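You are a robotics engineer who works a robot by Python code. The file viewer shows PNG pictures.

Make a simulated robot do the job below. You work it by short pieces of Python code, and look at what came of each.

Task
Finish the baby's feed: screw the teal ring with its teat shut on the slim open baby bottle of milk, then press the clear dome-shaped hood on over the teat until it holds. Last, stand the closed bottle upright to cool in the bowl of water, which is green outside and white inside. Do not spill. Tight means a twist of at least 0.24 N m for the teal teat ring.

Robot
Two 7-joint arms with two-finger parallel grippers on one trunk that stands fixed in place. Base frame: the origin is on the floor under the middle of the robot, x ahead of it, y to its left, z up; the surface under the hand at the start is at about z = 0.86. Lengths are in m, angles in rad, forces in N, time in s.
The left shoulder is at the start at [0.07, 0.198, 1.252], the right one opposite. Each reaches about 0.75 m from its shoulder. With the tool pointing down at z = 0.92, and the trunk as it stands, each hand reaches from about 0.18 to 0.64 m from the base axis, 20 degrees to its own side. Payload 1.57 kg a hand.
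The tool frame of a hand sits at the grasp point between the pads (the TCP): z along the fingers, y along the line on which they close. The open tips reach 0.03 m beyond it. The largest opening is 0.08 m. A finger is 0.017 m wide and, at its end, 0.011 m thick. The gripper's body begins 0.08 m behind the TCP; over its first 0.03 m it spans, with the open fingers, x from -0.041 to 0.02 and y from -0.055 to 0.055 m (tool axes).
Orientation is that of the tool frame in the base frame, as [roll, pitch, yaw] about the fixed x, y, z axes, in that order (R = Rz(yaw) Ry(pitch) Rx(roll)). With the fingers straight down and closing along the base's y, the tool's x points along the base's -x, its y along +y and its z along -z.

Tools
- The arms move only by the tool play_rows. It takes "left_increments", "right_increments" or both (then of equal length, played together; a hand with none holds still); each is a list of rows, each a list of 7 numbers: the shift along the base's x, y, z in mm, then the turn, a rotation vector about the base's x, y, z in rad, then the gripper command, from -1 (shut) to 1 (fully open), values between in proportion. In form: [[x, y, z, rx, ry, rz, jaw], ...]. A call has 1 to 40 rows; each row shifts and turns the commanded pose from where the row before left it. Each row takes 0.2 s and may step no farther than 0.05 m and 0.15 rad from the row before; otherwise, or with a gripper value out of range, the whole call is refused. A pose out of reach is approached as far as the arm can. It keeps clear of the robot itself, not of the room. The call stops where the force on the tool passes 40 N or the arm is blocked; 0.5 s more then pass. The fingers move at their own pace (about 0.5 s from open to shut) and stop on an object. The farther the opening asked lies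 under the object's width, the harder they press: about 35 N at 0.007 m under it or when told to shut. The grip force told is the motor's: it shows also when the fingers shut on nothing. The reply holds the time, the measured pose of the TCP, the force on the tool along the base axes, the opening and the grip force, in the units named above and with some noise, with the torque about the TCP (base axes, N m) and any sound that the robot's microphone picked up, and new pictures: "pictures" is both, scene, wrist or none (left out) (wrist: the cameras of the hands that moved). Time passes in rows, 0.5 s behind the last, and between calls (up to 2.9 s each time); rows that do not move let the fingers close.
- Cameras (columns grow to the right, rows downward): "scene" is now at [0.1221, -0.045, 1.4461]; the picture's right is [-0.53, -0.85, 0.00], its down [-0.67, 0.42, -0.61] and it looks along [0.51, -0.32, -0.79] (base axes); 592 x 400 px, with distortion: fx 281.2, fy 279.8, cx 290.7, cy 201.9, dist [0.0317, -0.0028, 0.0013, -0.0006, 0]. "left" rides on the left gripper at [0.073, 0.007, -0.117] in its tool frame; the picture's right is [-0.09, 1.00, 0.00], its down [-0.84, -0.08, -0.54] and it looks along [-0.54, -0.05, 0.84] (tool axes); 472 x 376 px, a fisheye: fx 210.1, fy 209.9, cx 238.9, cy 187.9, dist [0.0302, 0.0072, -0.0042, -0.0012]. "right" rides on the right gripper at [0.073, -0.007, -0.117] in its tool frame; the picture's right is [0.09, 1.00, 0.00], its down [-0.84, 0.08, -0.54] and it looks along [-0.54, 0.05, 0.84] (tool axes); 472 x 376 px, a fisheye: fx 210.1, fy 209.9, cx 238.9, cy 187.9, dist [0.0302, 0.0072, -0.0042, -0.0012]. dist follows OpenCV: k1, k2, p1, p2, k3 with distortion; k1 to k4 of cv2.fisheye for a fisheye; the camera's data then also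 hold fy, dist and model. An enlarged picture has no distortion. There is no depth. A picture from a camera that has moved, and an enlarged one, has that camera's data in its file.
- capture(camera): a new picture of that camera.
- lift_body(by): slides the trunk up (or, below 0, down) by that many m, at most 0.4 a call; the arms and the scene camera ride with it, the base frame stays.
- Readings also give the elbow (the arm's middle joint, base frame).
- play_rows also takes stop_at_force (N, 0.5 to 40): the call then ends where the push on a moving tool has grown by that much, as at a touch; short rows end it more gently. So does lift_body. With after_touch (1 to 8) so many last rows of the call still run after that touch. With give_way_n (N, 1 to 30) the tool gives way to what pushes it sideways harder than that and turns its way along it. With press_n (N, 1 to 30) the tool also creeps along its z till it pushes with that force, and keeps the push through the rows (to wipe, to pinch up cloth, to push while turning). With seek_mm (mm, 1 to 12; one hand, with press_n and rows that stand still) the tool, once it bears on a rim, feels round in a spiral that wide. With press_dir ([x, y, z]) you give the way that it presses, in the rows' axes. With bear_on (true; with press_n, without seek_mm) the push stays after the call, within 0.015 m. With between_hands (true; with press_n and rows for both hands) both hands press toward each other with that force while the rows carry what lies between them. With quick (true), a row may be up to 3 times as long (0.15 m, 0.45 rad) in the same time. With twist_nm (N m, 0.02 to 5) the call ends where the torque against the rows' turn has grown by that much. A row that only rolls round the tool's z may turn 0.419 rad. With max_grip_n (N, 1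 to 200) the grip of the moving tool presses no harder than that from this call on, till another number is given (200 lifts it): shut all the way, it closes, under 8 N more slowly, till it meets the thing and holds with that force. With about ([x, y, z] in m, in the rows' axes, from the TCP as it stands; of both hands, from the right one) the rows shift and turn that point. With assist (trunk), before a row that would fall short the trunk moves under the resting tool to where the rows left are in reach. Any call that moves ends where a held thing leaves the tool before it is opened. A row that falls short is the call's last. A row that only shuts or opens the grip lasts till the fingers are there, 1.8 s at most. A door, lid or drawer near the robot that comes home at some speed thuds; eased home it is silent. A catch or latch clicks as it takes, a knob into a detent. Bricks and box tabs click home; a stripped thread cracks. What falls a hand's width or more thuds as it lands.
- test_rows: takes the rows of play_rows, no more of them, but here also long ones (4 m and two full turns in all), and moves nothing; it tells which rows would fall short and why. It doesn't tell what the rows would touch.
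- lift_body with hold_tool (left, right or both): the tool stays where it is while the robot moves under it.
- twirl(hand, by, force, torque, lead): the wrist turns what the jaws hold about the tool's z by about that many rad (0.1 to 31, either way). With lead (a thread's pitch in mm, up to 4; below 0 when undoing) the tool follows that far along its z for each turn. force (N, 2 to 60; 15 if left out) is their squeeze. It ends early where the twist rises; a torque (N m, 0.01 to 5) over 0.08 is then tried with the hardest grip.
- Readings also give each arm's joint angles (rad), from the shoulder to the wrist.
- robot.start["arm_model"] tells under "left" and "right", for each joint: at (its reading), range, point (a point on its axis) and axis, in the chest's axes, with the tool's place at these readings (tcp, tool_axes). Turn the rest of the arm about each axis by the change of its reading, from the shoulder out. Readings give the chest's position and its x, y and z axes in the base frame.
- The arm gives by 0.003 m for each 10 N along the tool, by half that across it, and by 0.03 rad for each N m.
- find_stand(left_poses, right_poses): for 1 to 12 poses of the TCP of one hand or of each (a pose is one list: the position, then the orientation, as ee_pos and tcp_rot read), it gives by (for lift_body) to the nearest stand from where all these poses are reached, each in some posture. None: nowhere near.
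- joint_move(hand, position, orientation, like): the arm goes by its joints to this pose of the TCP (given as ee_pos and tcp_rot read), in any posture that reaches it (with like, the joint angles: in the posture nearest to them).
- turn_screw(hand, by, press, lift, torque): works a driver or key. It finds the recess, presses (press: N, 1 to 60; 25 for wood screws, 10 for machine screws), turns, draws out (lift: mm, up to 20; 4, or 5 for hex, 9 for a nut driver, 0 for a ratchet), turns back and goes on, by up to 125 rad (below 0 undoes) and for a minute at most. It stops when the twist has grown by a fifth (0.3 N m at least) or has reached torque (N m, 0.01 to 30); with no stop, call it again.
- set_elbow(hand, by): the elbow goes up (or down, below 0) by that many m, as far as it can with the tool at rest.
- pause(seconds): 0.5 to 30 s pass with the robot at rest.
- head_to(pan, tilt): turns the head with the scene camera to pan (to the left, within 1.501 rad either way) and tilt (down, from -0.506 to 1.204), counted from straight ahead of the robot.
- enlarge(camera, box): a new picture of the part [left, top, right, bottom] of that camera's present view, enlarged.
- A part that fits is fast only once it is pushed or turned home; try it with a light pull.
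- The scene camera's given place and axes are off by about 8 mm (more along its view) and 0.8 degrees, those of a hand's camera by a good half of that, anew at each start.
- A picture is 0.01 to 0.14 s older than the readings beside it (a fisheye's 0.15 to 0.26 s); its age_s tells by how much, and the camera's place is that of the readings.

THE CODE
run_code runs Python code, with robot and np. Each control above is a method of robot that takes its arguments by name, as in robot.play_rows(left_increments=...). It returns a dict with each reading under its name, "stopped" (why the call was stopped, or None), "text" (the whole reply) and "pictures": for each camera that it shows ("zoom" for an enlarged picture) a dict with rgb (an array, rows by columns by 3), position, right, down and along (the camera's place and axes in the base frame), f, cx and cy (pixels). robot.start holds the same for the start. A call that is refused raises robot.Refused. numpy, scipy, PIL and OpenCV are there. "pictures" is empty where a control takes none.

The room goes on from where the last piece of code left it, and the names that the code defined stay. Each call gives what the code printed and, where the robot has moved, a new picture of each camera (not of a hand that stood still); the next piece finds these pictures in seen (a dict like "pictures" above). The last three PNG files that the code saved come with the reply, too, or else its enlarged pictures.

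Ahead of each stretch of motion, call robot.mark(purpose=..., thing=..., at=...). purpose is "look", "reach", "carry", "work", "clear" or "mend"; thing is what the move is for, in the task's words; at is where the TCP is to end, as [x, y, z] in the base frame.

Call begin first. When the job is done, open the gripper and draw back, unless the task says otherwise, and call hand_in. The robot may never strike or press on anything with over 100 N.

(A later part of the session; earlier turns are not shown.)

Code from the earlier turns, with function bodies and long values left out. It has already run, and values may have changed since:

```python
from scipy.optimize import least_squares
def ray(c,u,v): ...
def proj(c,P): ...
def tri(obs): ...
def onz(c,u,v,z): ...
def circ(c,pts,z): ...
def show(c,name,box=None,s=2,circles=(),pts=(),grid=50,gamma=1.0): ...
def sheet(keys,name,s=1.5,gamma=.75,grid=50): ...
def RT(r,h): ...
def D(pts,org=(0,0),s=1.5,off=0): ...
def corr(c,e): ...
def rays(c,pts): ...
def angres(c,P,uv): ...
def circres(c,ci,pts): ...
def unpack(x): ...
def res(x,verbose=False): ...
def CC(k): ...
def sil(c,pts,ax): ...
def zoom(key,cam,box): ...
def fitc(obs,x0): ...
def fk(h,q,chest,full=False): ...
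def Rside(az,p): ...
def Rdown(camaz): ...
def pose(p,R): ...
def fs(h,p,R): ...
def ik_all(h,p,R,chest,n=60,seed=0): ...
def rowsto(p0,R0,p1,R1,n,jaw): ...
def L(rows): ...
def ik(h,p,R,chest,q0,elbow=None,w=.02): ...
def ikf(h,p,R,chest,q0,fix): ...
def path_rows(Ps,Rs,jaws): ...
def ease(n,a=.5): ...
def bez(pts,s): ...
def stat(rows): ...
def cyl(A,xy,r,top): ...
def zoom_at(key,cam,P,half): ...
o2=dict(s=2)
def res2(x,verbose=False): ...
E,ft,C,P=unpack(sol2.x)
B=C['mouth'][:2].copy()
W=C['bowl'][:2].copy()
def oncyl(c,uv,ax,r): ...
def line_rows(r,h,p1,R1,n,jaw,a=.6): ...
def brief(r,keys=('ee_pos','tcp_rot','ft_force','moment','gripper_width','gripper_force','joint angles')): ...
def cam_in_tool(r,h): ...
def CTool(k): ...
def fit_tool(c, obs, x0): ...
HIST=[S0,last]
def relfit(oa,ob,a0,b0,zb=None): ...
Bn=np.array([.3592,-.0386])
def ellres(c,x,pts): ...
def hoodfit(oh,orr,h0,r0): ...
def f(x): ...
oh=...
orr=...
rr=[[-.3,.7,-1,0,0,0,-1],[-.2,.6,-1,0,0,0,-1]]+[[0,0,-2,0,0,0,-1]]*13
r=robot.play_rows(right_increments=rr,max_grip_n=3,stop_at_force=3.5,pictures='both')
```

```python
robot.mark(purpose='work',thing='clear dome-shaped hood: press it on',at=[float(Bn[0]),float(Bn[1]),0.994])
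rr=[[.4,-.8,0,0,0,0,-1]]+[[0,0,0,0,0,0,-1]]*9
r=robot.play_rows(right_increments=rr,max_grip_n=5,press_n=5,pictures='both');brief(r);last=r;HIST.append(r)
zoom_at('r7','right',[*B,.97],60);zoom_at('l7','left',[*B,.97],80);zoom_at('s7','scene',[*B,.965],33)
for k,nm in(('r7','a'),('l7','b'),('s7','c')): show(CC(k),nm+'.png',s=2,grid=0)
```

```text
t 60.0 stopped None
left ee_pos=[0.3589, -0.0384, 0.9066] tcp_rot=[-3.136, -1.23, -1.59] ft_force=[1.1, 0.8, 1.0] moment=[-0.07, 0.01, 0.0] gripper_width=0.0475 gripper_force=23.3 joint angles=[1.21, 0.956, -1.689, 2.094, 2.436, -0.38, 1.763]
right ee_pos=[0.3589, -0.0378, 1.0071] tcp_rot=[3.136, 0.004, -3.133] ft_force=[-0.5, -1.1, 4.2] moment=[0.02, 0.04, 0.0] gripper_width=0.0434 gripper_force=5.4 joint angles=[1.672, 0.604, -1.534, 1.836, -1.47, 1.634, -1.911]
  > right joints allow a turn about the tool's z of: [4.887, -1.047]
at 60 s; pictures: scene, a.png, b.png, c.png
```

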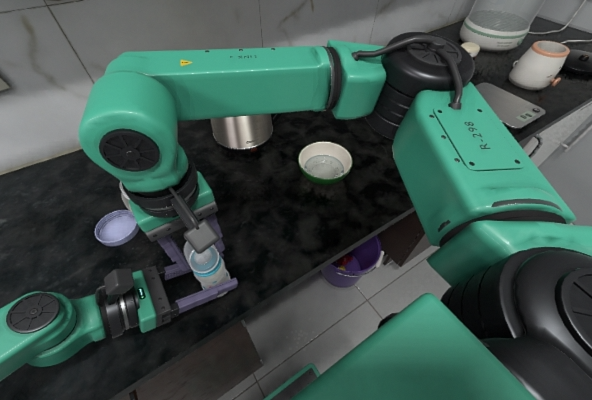

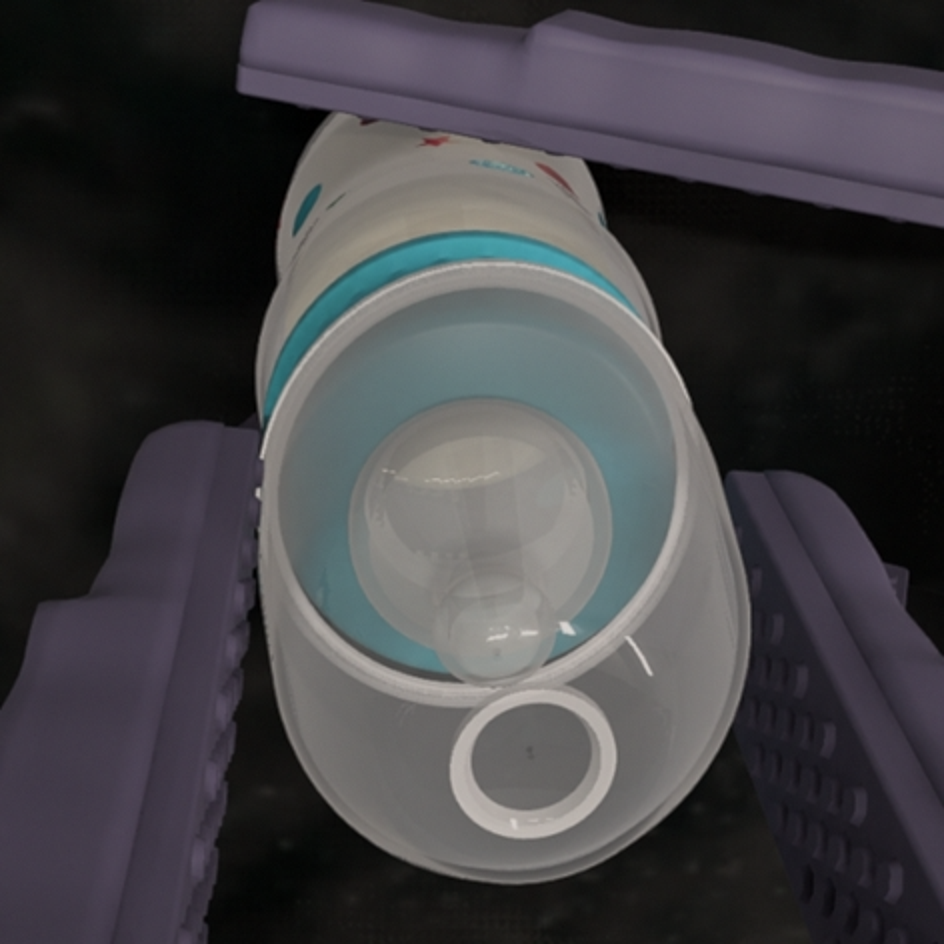

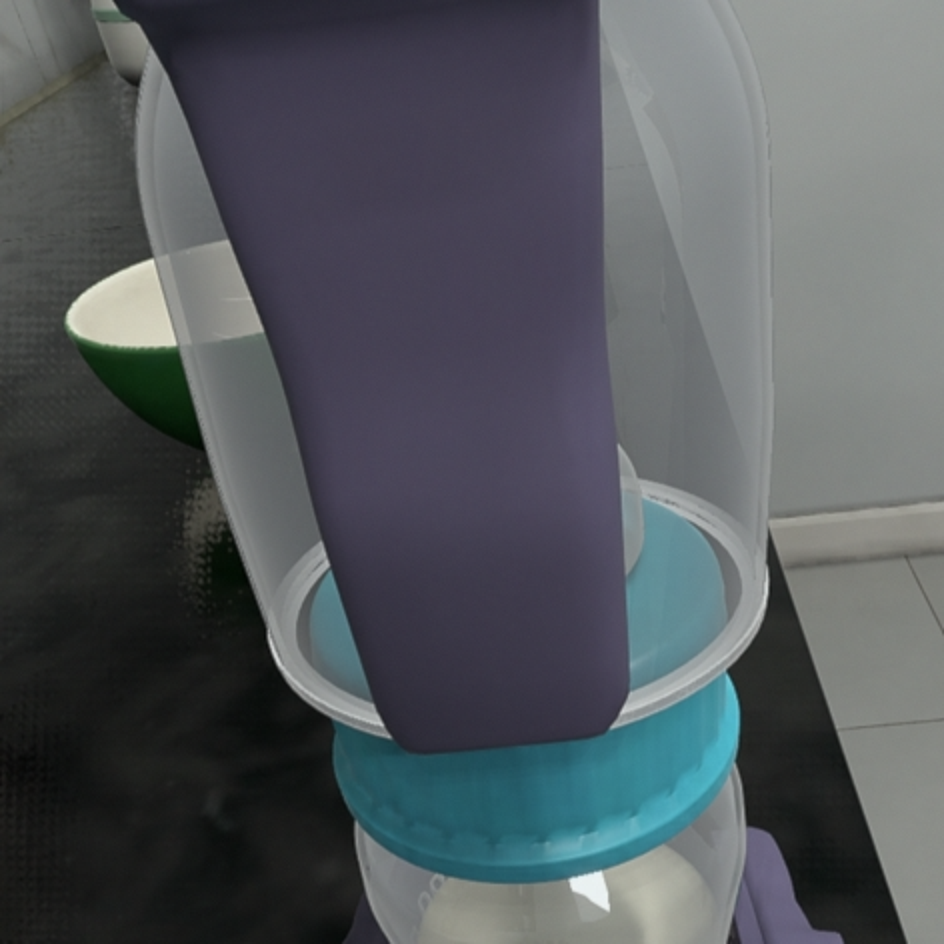

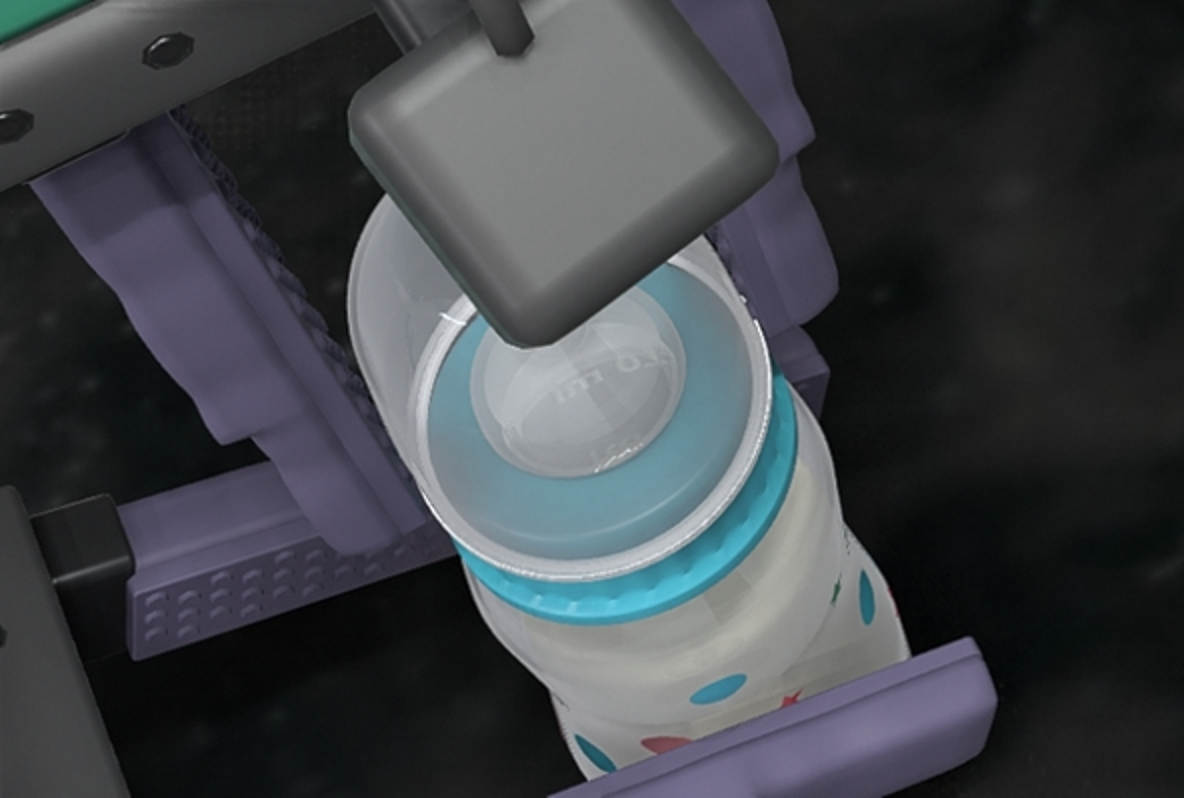

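```python
rr=[[0,0,0,0,0,0,.24],[0,0,0,0,0,0,.24],[0,0,-3,0,0,0,.5]]
r=robot.play_rows(right_increments=rr,pictures='both');brief(r);last=r;HIST.append(r)
zoom_at('r7','right',[*B,.97],60);zoom_at('l7','left',[*B,.97],80);zoom_at('s7','scene',[*B,.965],33)
for k,nm in(('r7','a'),('l7','b'),('s7','c')): show(CC(k),nm+'.png',s=2,grid=0)
print(robot.test_rows(right_increments=[[0,0,-10,0,0,0,.5]]*9)['text'])
```

```text
t 62.0 stopped None
left ee_pos=[0.3592, -0.0384, 0.9073] tcp_rot=[-3.139, -1.227, -1.59] ft_force=[-0.2, -0.3, -1.0] moment=[-0.01, 0.03, 0.02] gripper_width=0.0475 gripper_force=23.1 joint angles=[1.216, 0.956, -1.695, 2.096, 2.433, -0.379, 1.77]
right ee_pos=[0.359, -0.0386, 1.0018] tcp_rot=[3.136, 0.0, -3.136] ft_force=[-0.8, 0.6, 0.4] moment=[-0.01, -0.02, 0.03] gripper_width=0.0597 gripper_force=0.0 joint angles=[1.66, 0.607, -1.539, 1.841, -1.478, 1.623, -1.913]
  > right joints allow a turn about the tool's z of: [4.887, -1.047]
every row is in reach
at 62 s; pictures: scene, right, a.png, b.png, c.png
```

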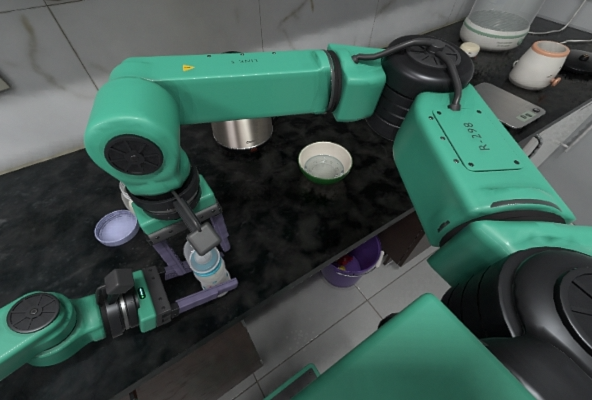

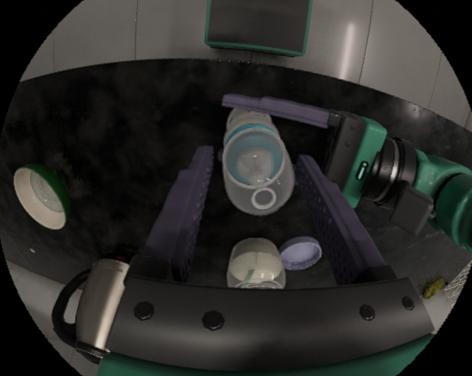

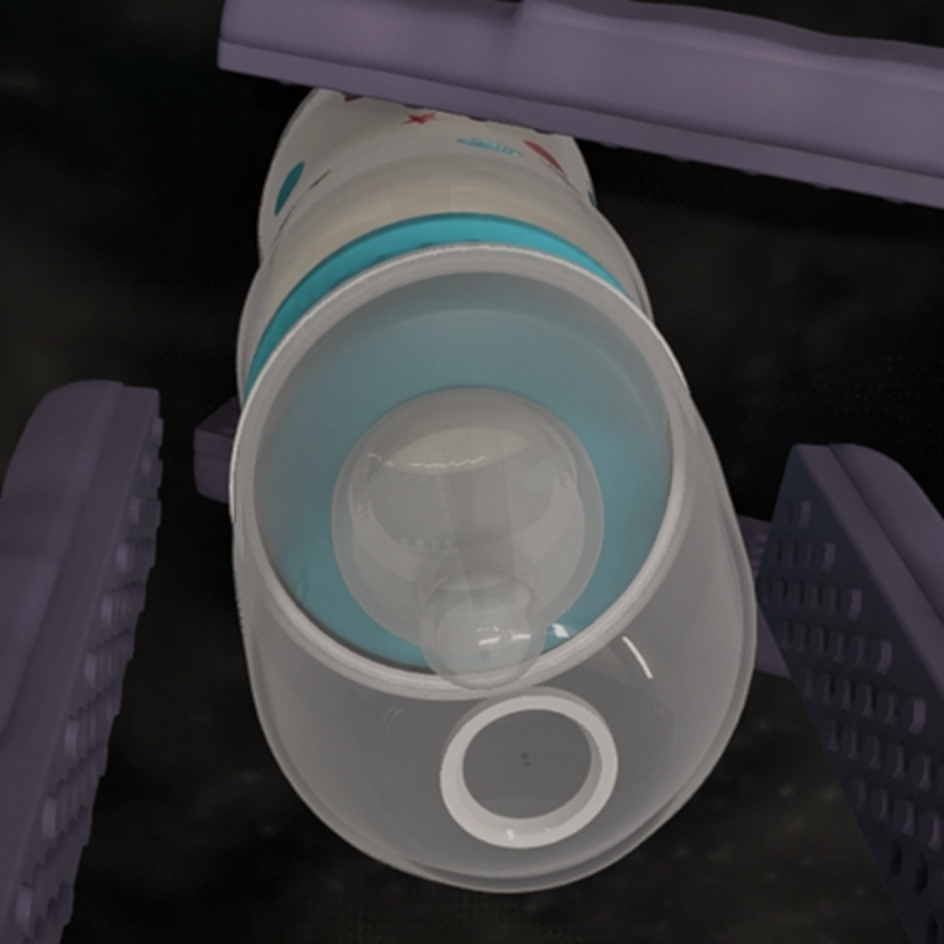

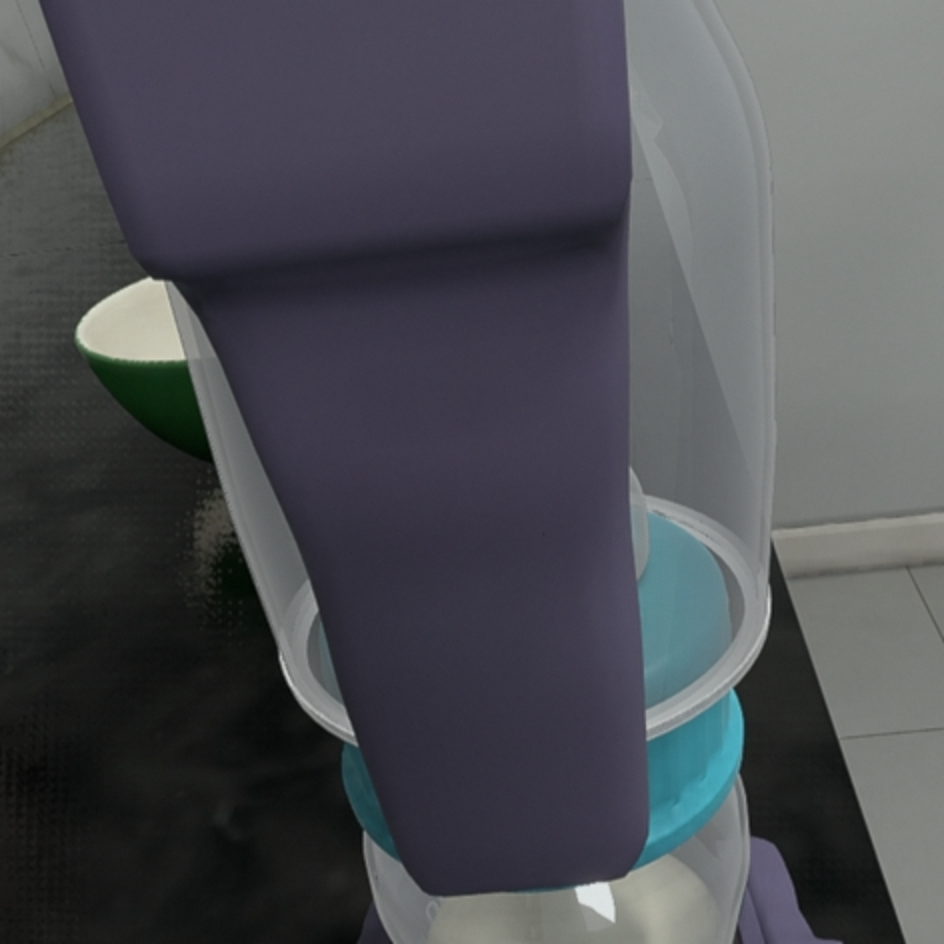

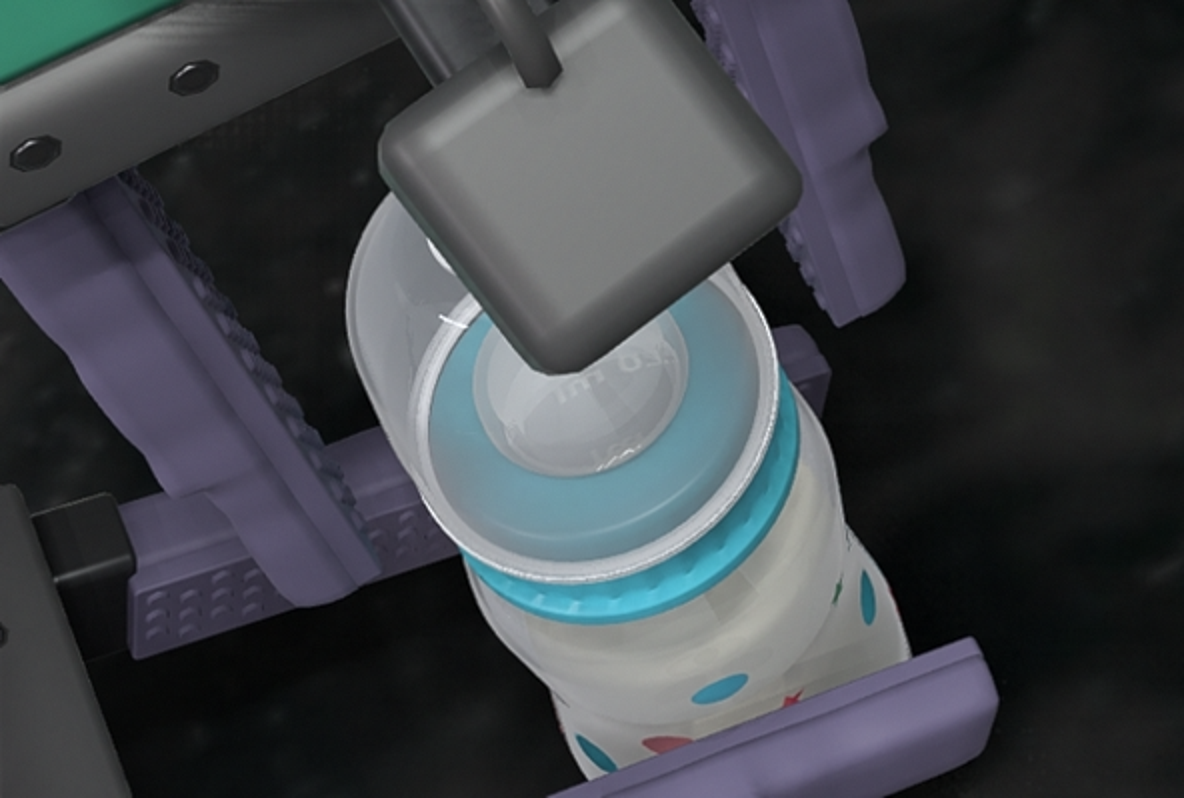

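```python
oh={'r7':D([(475,257),(575,282),(652,358),(680,455),(652,560),(565,652),(445,686),(338,655),(266,578),(243,480),(272,370),(358,288)],**o2),
 's7':D([(725,275),(762,325),(772,385),(752,465),(685,540),(590,576),(500,560),(440,502),(422,430),(440,350),(468,312)],**o2)}
orr={'r7':[(D([(248,385),(280,320),(365,240),(465,213),(555,234),(620,290)],**o2),0,.0229)],
 's7':[(D([(468,565),(505,600),(590,624),(680,604),(757,540),(798,460),(796,405)],**o2),0,.0229)]}
for k in oh:
    print(k,'ring',circ(CC(k),orr[k][0][0],.952))
    for z in (.969,.971):
        s=least_squares(lambda x:ellres(CC(k),np.array([x[0],x[1],z,x[2],x[3]]),oh[k])/.001,[*Bn,.023,.021],x_scale=.01);print(k,z,s.x,np.std(s.fun).round(1))
print(sil(CC('l7'),D([(342,765),(744,725)],**o2),Bn),sil(CC('l7'),D([(278,650),(772,600),(205,430),(777,400)],**o2),Bn))
```

```text
r7 ring (array([ 0.3595, -0.0383]), np.float64(0.0223), np.float64(0.27))
r7 0.969 [ 0.3593 -0.0389  0.0231  0.0215] 0.6
r7 0.971 [ 0.3584 -0.0392  0.0228  0.0212] 0.6
s7 ring (array([ 0.3593, -0.0391]), np.float64(0.023), np.float64(0.14))
s7 0.969 [ 0.3584 -0.0395  0.0236  0.0221] 0.6
s7 0.971 [ 0.3572 -0.0395  0.0235  0.022 ] 0.6
[(96.7, 22.0), (94.0, 22.9)] [(111.1, 23.6), (108.9, 24.8), (129.4, 22.5), (125.8, 24.0)]
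at 62 s; pictures: none, as the robot has not moved
```

```python
robot.mark(purpose='work',thing='clear dome-shaped hood: press it on',at=[float(Bn[0]),float(Bn[1]),0.928])
rr=[[0,0,-5,0,0,0,.55]]*10+[[0,0,-2.5,0,0,0,.55]]*12
r=robot.play_rows(right_increments=rr,stop_at_force=4,pictures='both');brief(r);last=r;HIST.append(r)
zoom_at('r7','right',[*B,.975],95);zoom_at('l7','left',[*B,.975],90);zoom_at('s7','scene',[*B,.965],45)
for k,nm in(('r7','a'),('l7','b'),('s7','c')): show(CC(k),nm+'.png',s=2,grid=0)
```

```text
t 66.5 stopped stopped in row 20 (right hand): the force on the tool changed by as much as was asked; the commanded pose now lies on the row's line, as far along as the tool got
left ee_pos=[0.3592, -0.0384, 0.9073] tcp_rot=[-3.139, -1.227, -1.59] ft_force=[-0.5, 0.0, 0.1] moment=[-0.01, -0.01, 0.02] gripper_width=0.0475 gripper_force=22.8 joint angles=[1.216, 0.956, -1.695, 2.096, 2.433, -0.379, 1.77]
right ee_pos=[0.3575, -0.0365, 0.9336] tcp_rot=[3.137, -0.003, 3.139] ft_force=[0.3, 0.5, -0.1] moment=[-0.02, -0.02, 0.01] gripper_width=0.0618 gripper_force=0.0 joint angles=[1.541, 0.607, -1.628, 1.843, -1.614, 1.501, -1.902]
  > right joints allow a turn about the tool's z of: [4.887, -1.047]
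  > stopped in row 20 (right hand): the force on the tool changed by as much as was asked; the commanded pose now lies on the row's line, as far along as the tool got
at 66 s; pictures: scene, right, a.png, b.png, c.png
```

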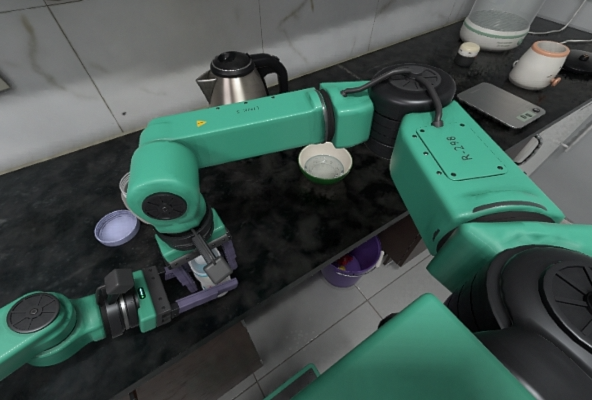

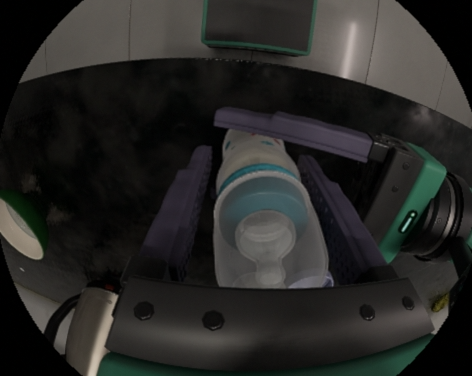

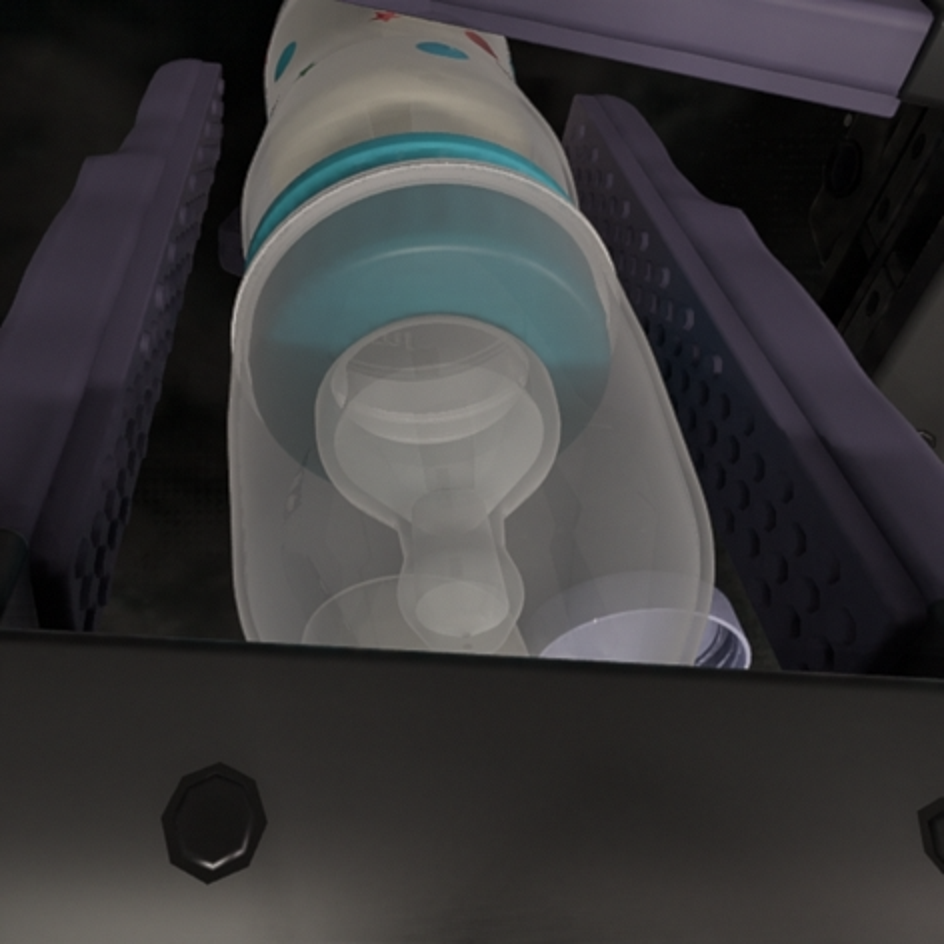

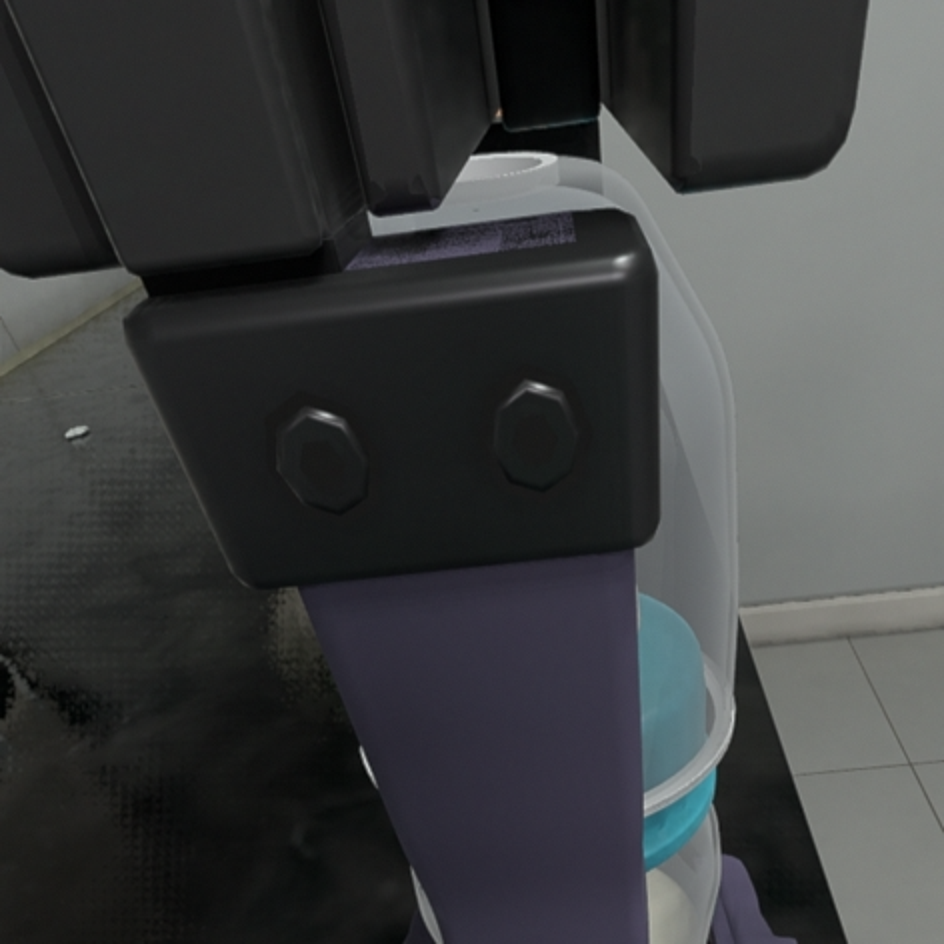

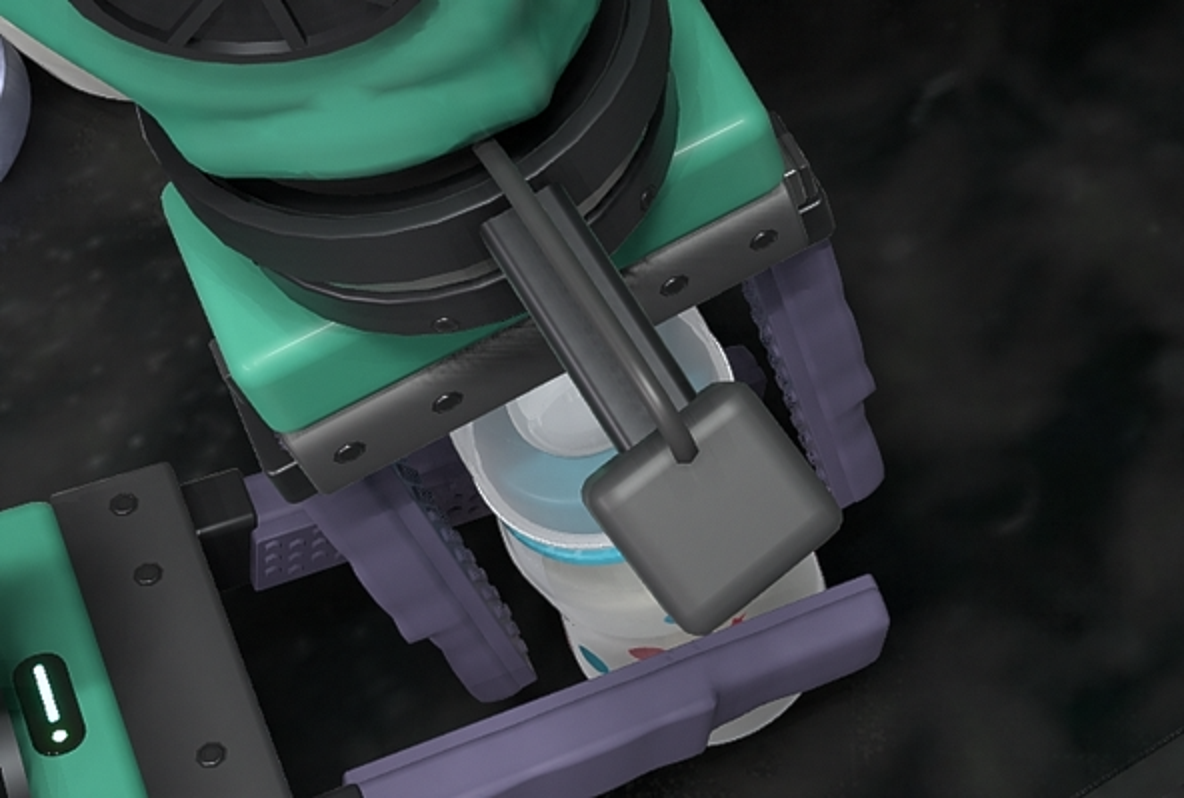

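```python
rr=[[.8,-1.2,0,0,0,0,.55]]+[[0,0,0,0,0,0,.55]]*8
r=robot.play_rows(right_increments=rr,press_n=15,pictures='both');brief(r);last=r;HIST.append(r)
zoom_at('r7','right',[*B,.975],95);zoom_at('l7','left',[*B,.975],90);zoom_at('s7','scene',[*B,.96],30)
for k,nm in(('r7','a'),('l7','b'),('s7','c')): show(CC(k),nm+'.png',s=2,grid=0)
```

```text
t 68.4 stopped None
left ee_pos=[0.359, -0.0382, 0.9071] tcp_rot=[-3.135, -1.23, -1.592] ft_force=[1.6, 0.6, -0.7] moment=[-0.07, -0.04, 0.06] gripper_width=0.0475 gripper_force=23.0 joint angles=[1.21, 0.955, -1.689, 2.093, 2.436, -0.38, 1.763]
right ee_pos=[0.3588, -0.0382, 0.924] tcp_rot=[3.132, 0.0, 3.141] ft_force=[0.1, 0.3, 14.6] moment=[0.04, 0.05, 0.02] gripper_width=0.0618 gripper_force=0.1 joint angles=[1.522, 0.609, -1.637, 1.838, -1.634, 1.48, -1.909]
  > right joints allow a turn about the tool's z of: [4.887, -1.047]
  > heard: snap
at 68 s; pictures: scene, right, a.png, b.png, c.png
```

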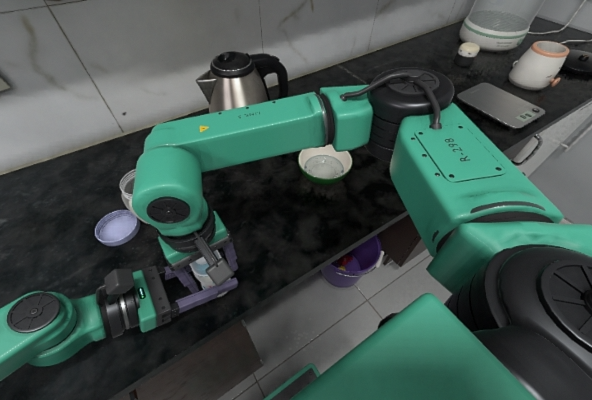

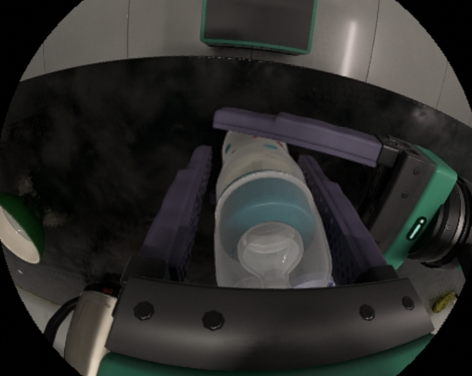

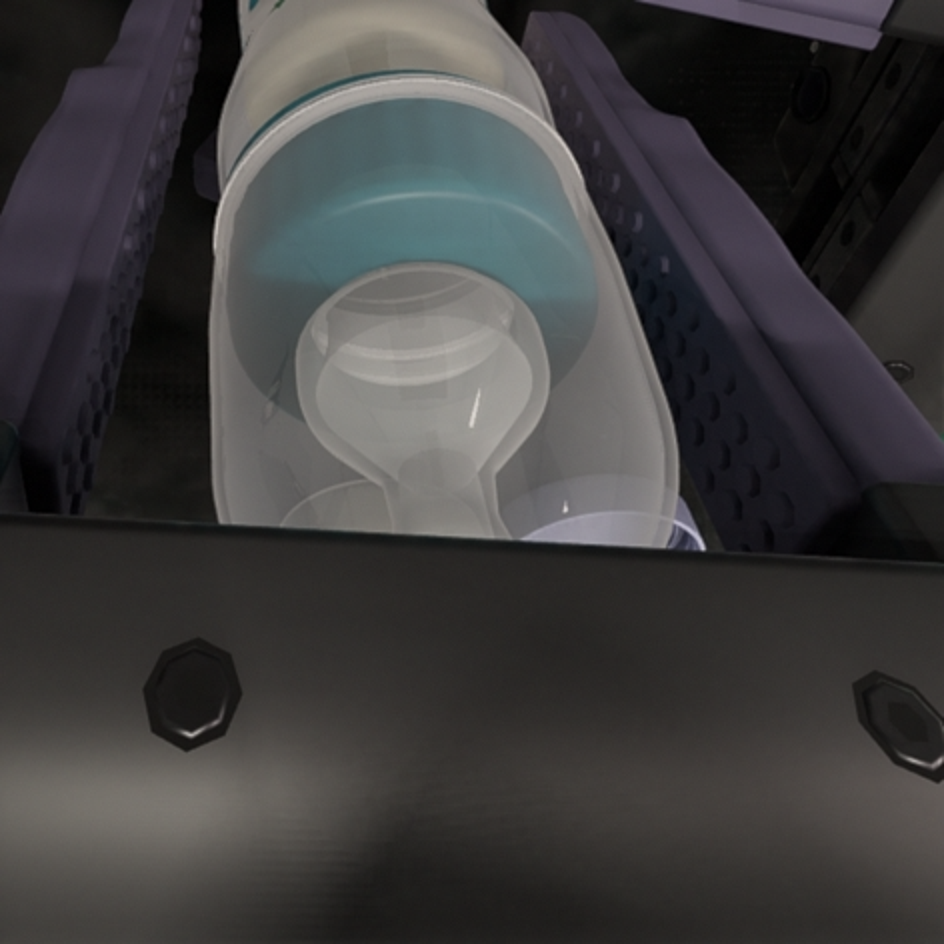

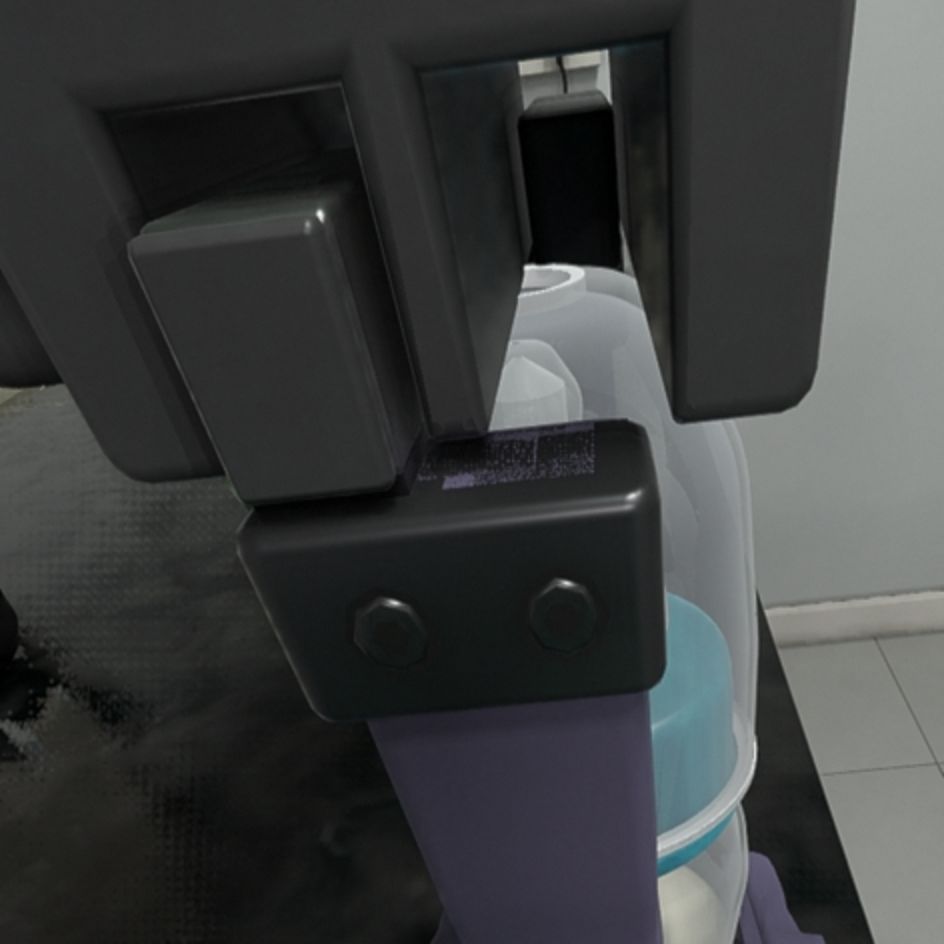

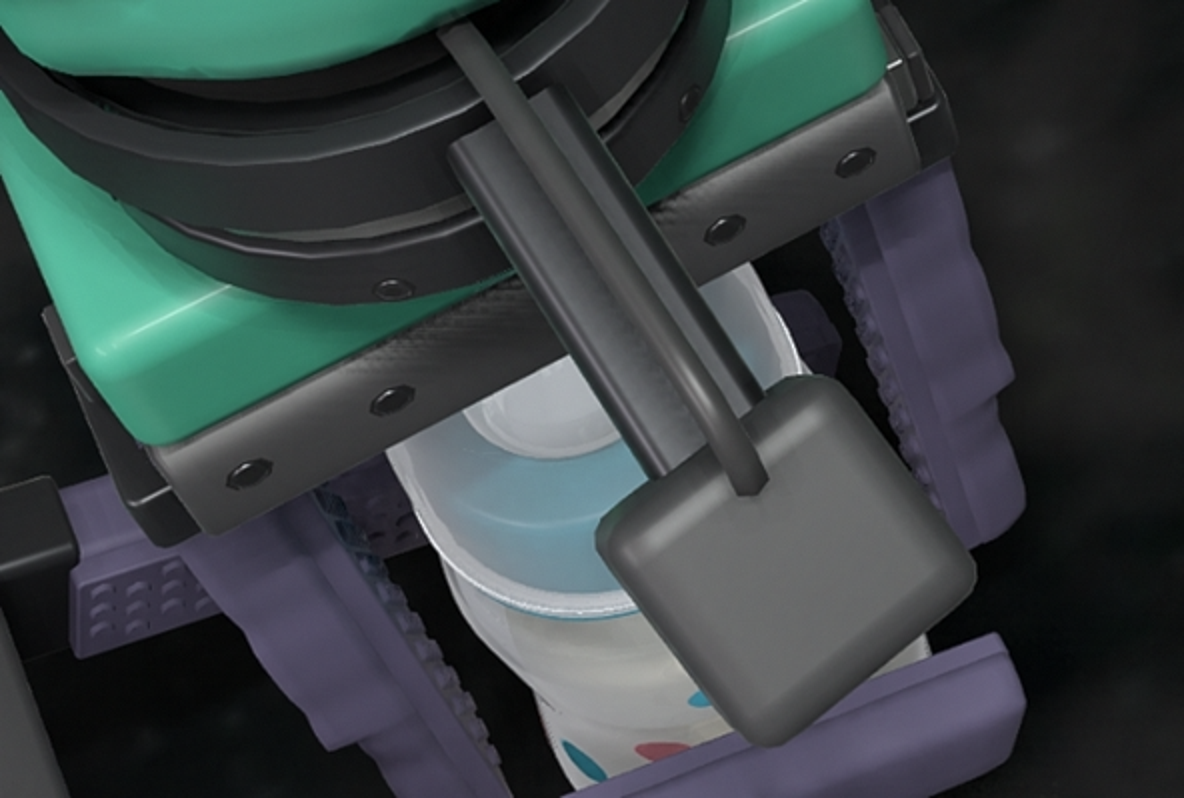

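```python
robot.mark(purpose='reach',thing='closed baby bottle',at=[float(Bn[0]),float(Bn[1]),0.953])
rr=[[.1,-.1,dz,0,0,0,.55] for dz in(5,8,9,7,4)]+[[0,0,0,0,0,0,.55],[0,0,0,0,0,0,-1],[0,0,0,0,0,0,-1]]
r=robot.play_rows(right_increments=rr,max_grip_n=12,pictures='both');brief(r);last=r;HIST.append(r)
zoom_at('r7','right',[*B,.96],75);zoom_at('l7','left',[*B,.96],100);zoom_at('s7','scene',[*W,.89],40)
for k,nm in(('r7','a'),('l7','b')): show(CC(k),nm+'.png',s=2,grid=0)
show(CC('s7'),'c.png',s=2,grid=0,circles=[C['bowl'],(*W,.868,.028),(*W,.892,.048)])
```

```text
t 71.5 stopped None
left ee_pos=[0.3599, -0.0393, 0.9076] tcp_rot=[-3.139, -1.225, -1.592] ft_force=[2.0, -2.5, 0.2] moment=[0.1, 0.06, -0.13] gripper_width=0.0475 gripper_force=22.9 joint angles=[1.22, 0.951, -1.696, 2.093, 2.431, -0.38, 1.773]
right ee_pos=[0.3603, -0.0389, 0.9533] tcp_rot=[3.138, -0.001, -3.138] ft_force=[-1.8, 2.4, 2.0] moment=[-0.01, 0.01, 0.12] gripper_width=0.0486 gripper_force=10.5 joint angles=[1.567, 0.611, -1.599, 1.843, -1.581, 1.539, -1.913]
  > right joints allow a turn about the tool's z of: [4.887, -1.047]
at 72 s; pictures: scene, right, a.png, b.png, c.png
```

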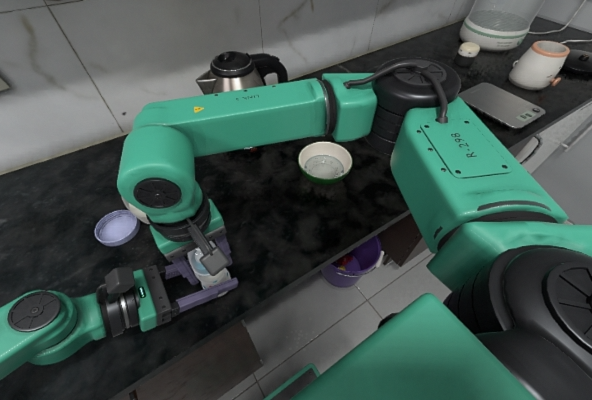

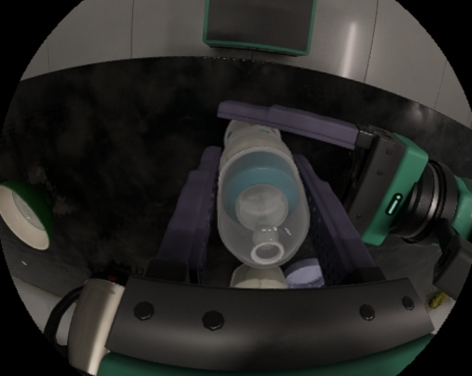

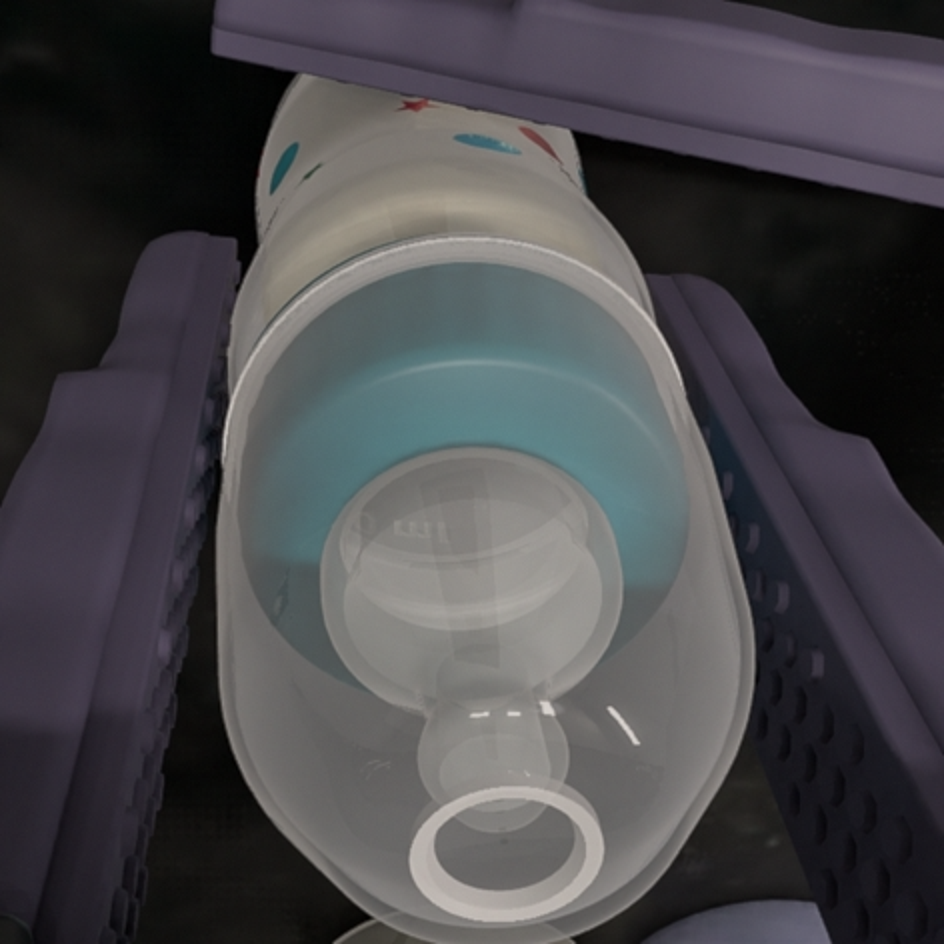

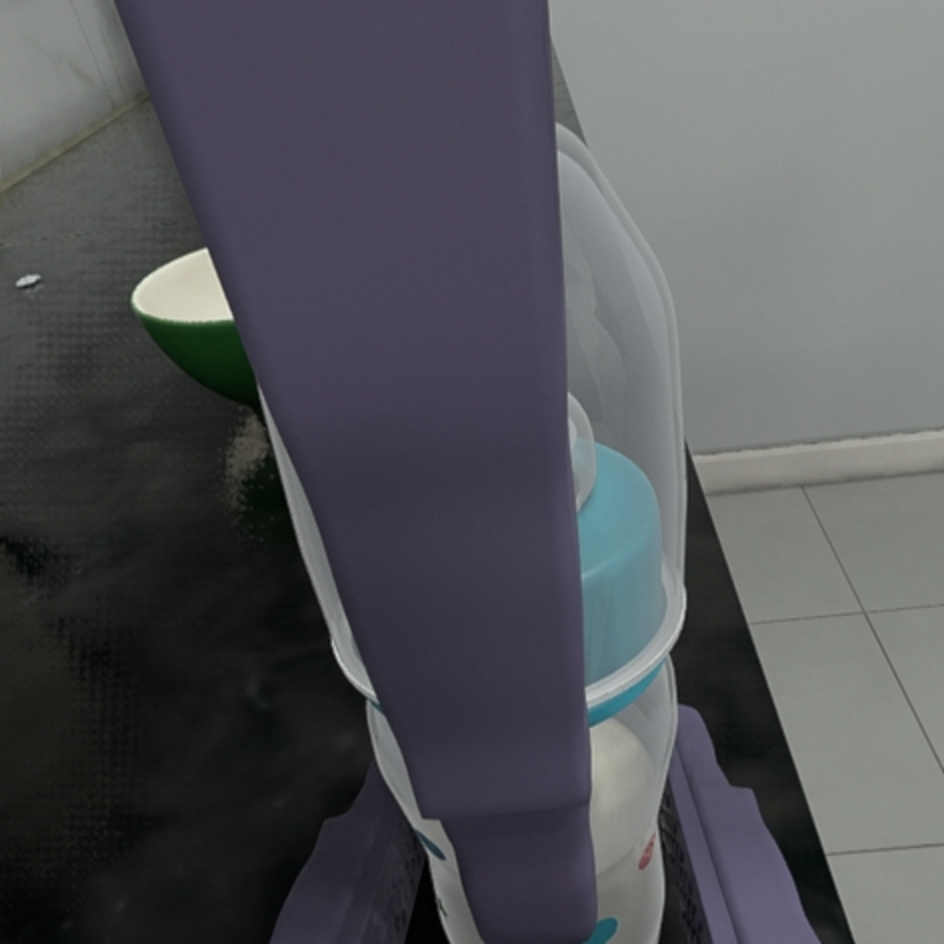

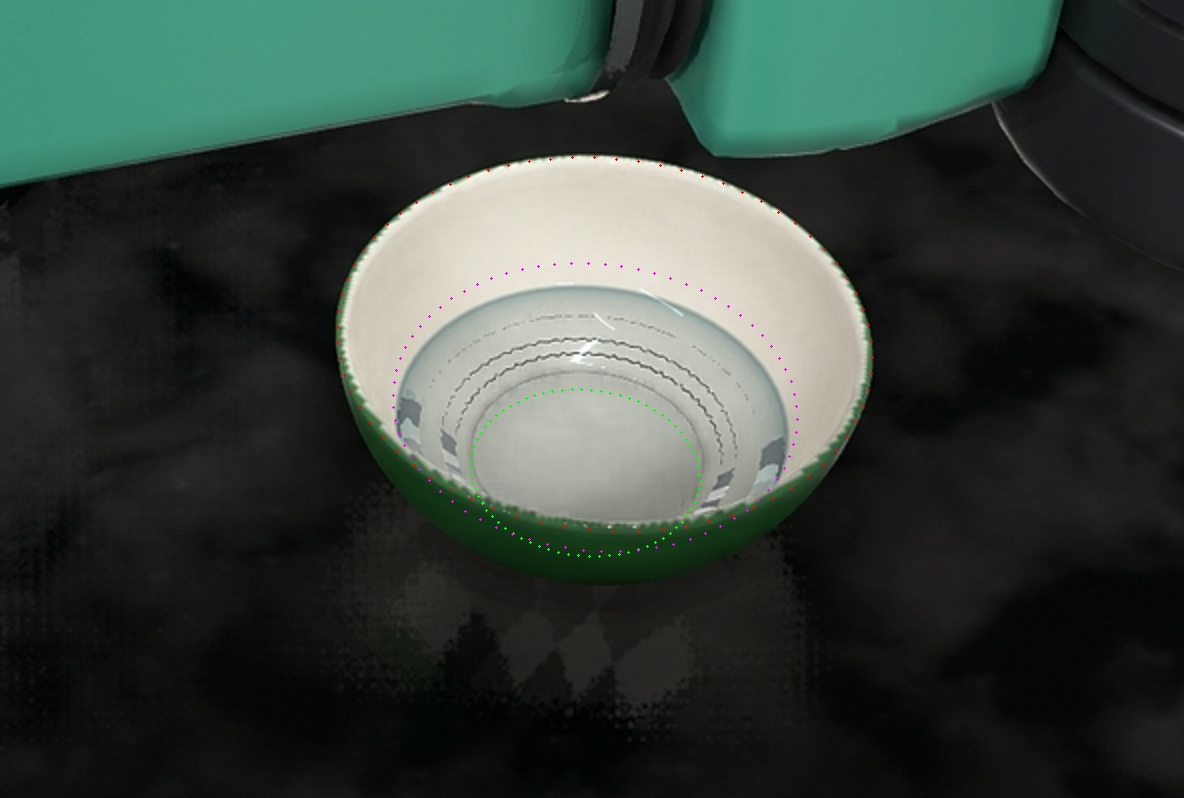

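```python
RR,pR=RT(last,'right');RL,pL=RT(last,'left')
topW=np.array([*W,1.032]);hovW=np.array([*W,1.003]);n=24;S=ease(n,.8)
Ps=[bez([pR,pR+[0,0,.06],pR+[.015,-.04,.11],topW+[-.03,.08,.03],topW+[0,0,.02],topW],s) for s in S]+[topW+(hovW-topW)*s for s in(.25,.55,.85,1)]
Rs=[RR]+[Rdown(180-35*np.clip((s-.15)/.75,0,1)) for s in S[1:]]+[Rdown(145)]*4
rr=[[0,0,0,0,0,0,-1]]*2+path_rows(Ps,Rs,[-1]*len(Ps))
back=-RL[:,2]*.095+np.array([0,0,.01]);Sl=ease(8,.8)
rl=L([[0,0,0,0,0,0,1]]*2+[[*(back*1000*(Sl[i+1]-Sl[i])),0,0,0,1] for i in range(8)]);rl+=[[0,0,0,0,0,0,1]]*(len(rr)-len(rl))
A=np.array(Ps);d=np.linalg.norm(A[:,:2]-W,axis=1);print(stat(rr),[(round(float(a),3),round(float(b-.0935),3)) for a,b in zip(d,A[:,2])])
t=robot.test_rows(left_increments=rl+[[0,0,0,0,0,0,1]]*3,right_increments=rr+[[0,0,-15,0,0,0,-1]]*3)['text'];print(t)
if t.startswith('every'):
    robot.mark(purpose='carry',thing='closed baby bottle into the bowl of water',at=[float(W[0]),float(W[1]),0.963])
    r=robot.play_rows(left_increments=rl,right_increments=rr,pictures='both');brief(r);last=r;HIST.append(r)
    zoom_at('r7','right',[*W,.92],85);zoom_at('l7','left',[*W,.95],45);zoom_at('s7','scene',[*W,.94],50)
    for k,nm in(('r7','a'),('l7','b'),('s7','c')): show(CC(k),nm+'.png',s=2,grid=0,circles=[C['bowl'],(*W,.910,.0243)])
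```

```text
(30, np.float64(33.6), np.float64(0.047)) [(0.349, 0.86), (0.349, 0.863), (0.348, 0.869), (0.347, 0.877), (0.344, 0.886), (0.339, 0.897), (0.33, 0.907), (0.318, 0.918), (0.3, 0.928), (0.278, 0.937), (0.251, 0.945), (0.221, 0.951), (0.188, 0.955), (0.154, 0.958), (0.122, 0.959), (0.092, 0.959), (0.065, 0.958), (0.044, 0.955), (0.027, 0.953), (0.015, 0.95), (0.008, 0.947), (0.003, 0.944), (0.001, 0.942), (0.0, 0.94), (0.0, 0.939), (0.0, 0.931), (0.0, 0.923), (0.0, 0.914), (0.0, 0.909)]
every row is in reach
t 78.7 stopped None
left ee_pos=[0.3628, 0.0508, 0.9492] tcp_rot=[3.141, -1.225, -1.589] ft_force=[0.9, 0.5, -0.2] moment=[0.0, -0.02, 0.0] gripper_width=0.0802 gripper_force=0.1 joint angles=[1.21, 1.281, -1.538, 2.154, 2.578, -0.677, 1.676]
right ee_pos=[0.4766, -0.369, 1.001] tcp_rot=[3.141, 0.004, 2.53] ft_force=[0.2, -0.8, -1.1] moment=[-0.01, -0.02, 0.0] gripper_width=0.0486 gripper_force=10.1 joint angles=[1.623, 1.171, -1.51, 1.243, -1.59, 1.676, -2.461]
  > left joints allow a turn about the tool's z of: [4.887, -1.396]
  > right joints allow a turn about the tool's z of: [5.411, -0.524]
at 79 s; pictures: scene, right, left, a.png, b.png, c.png
```

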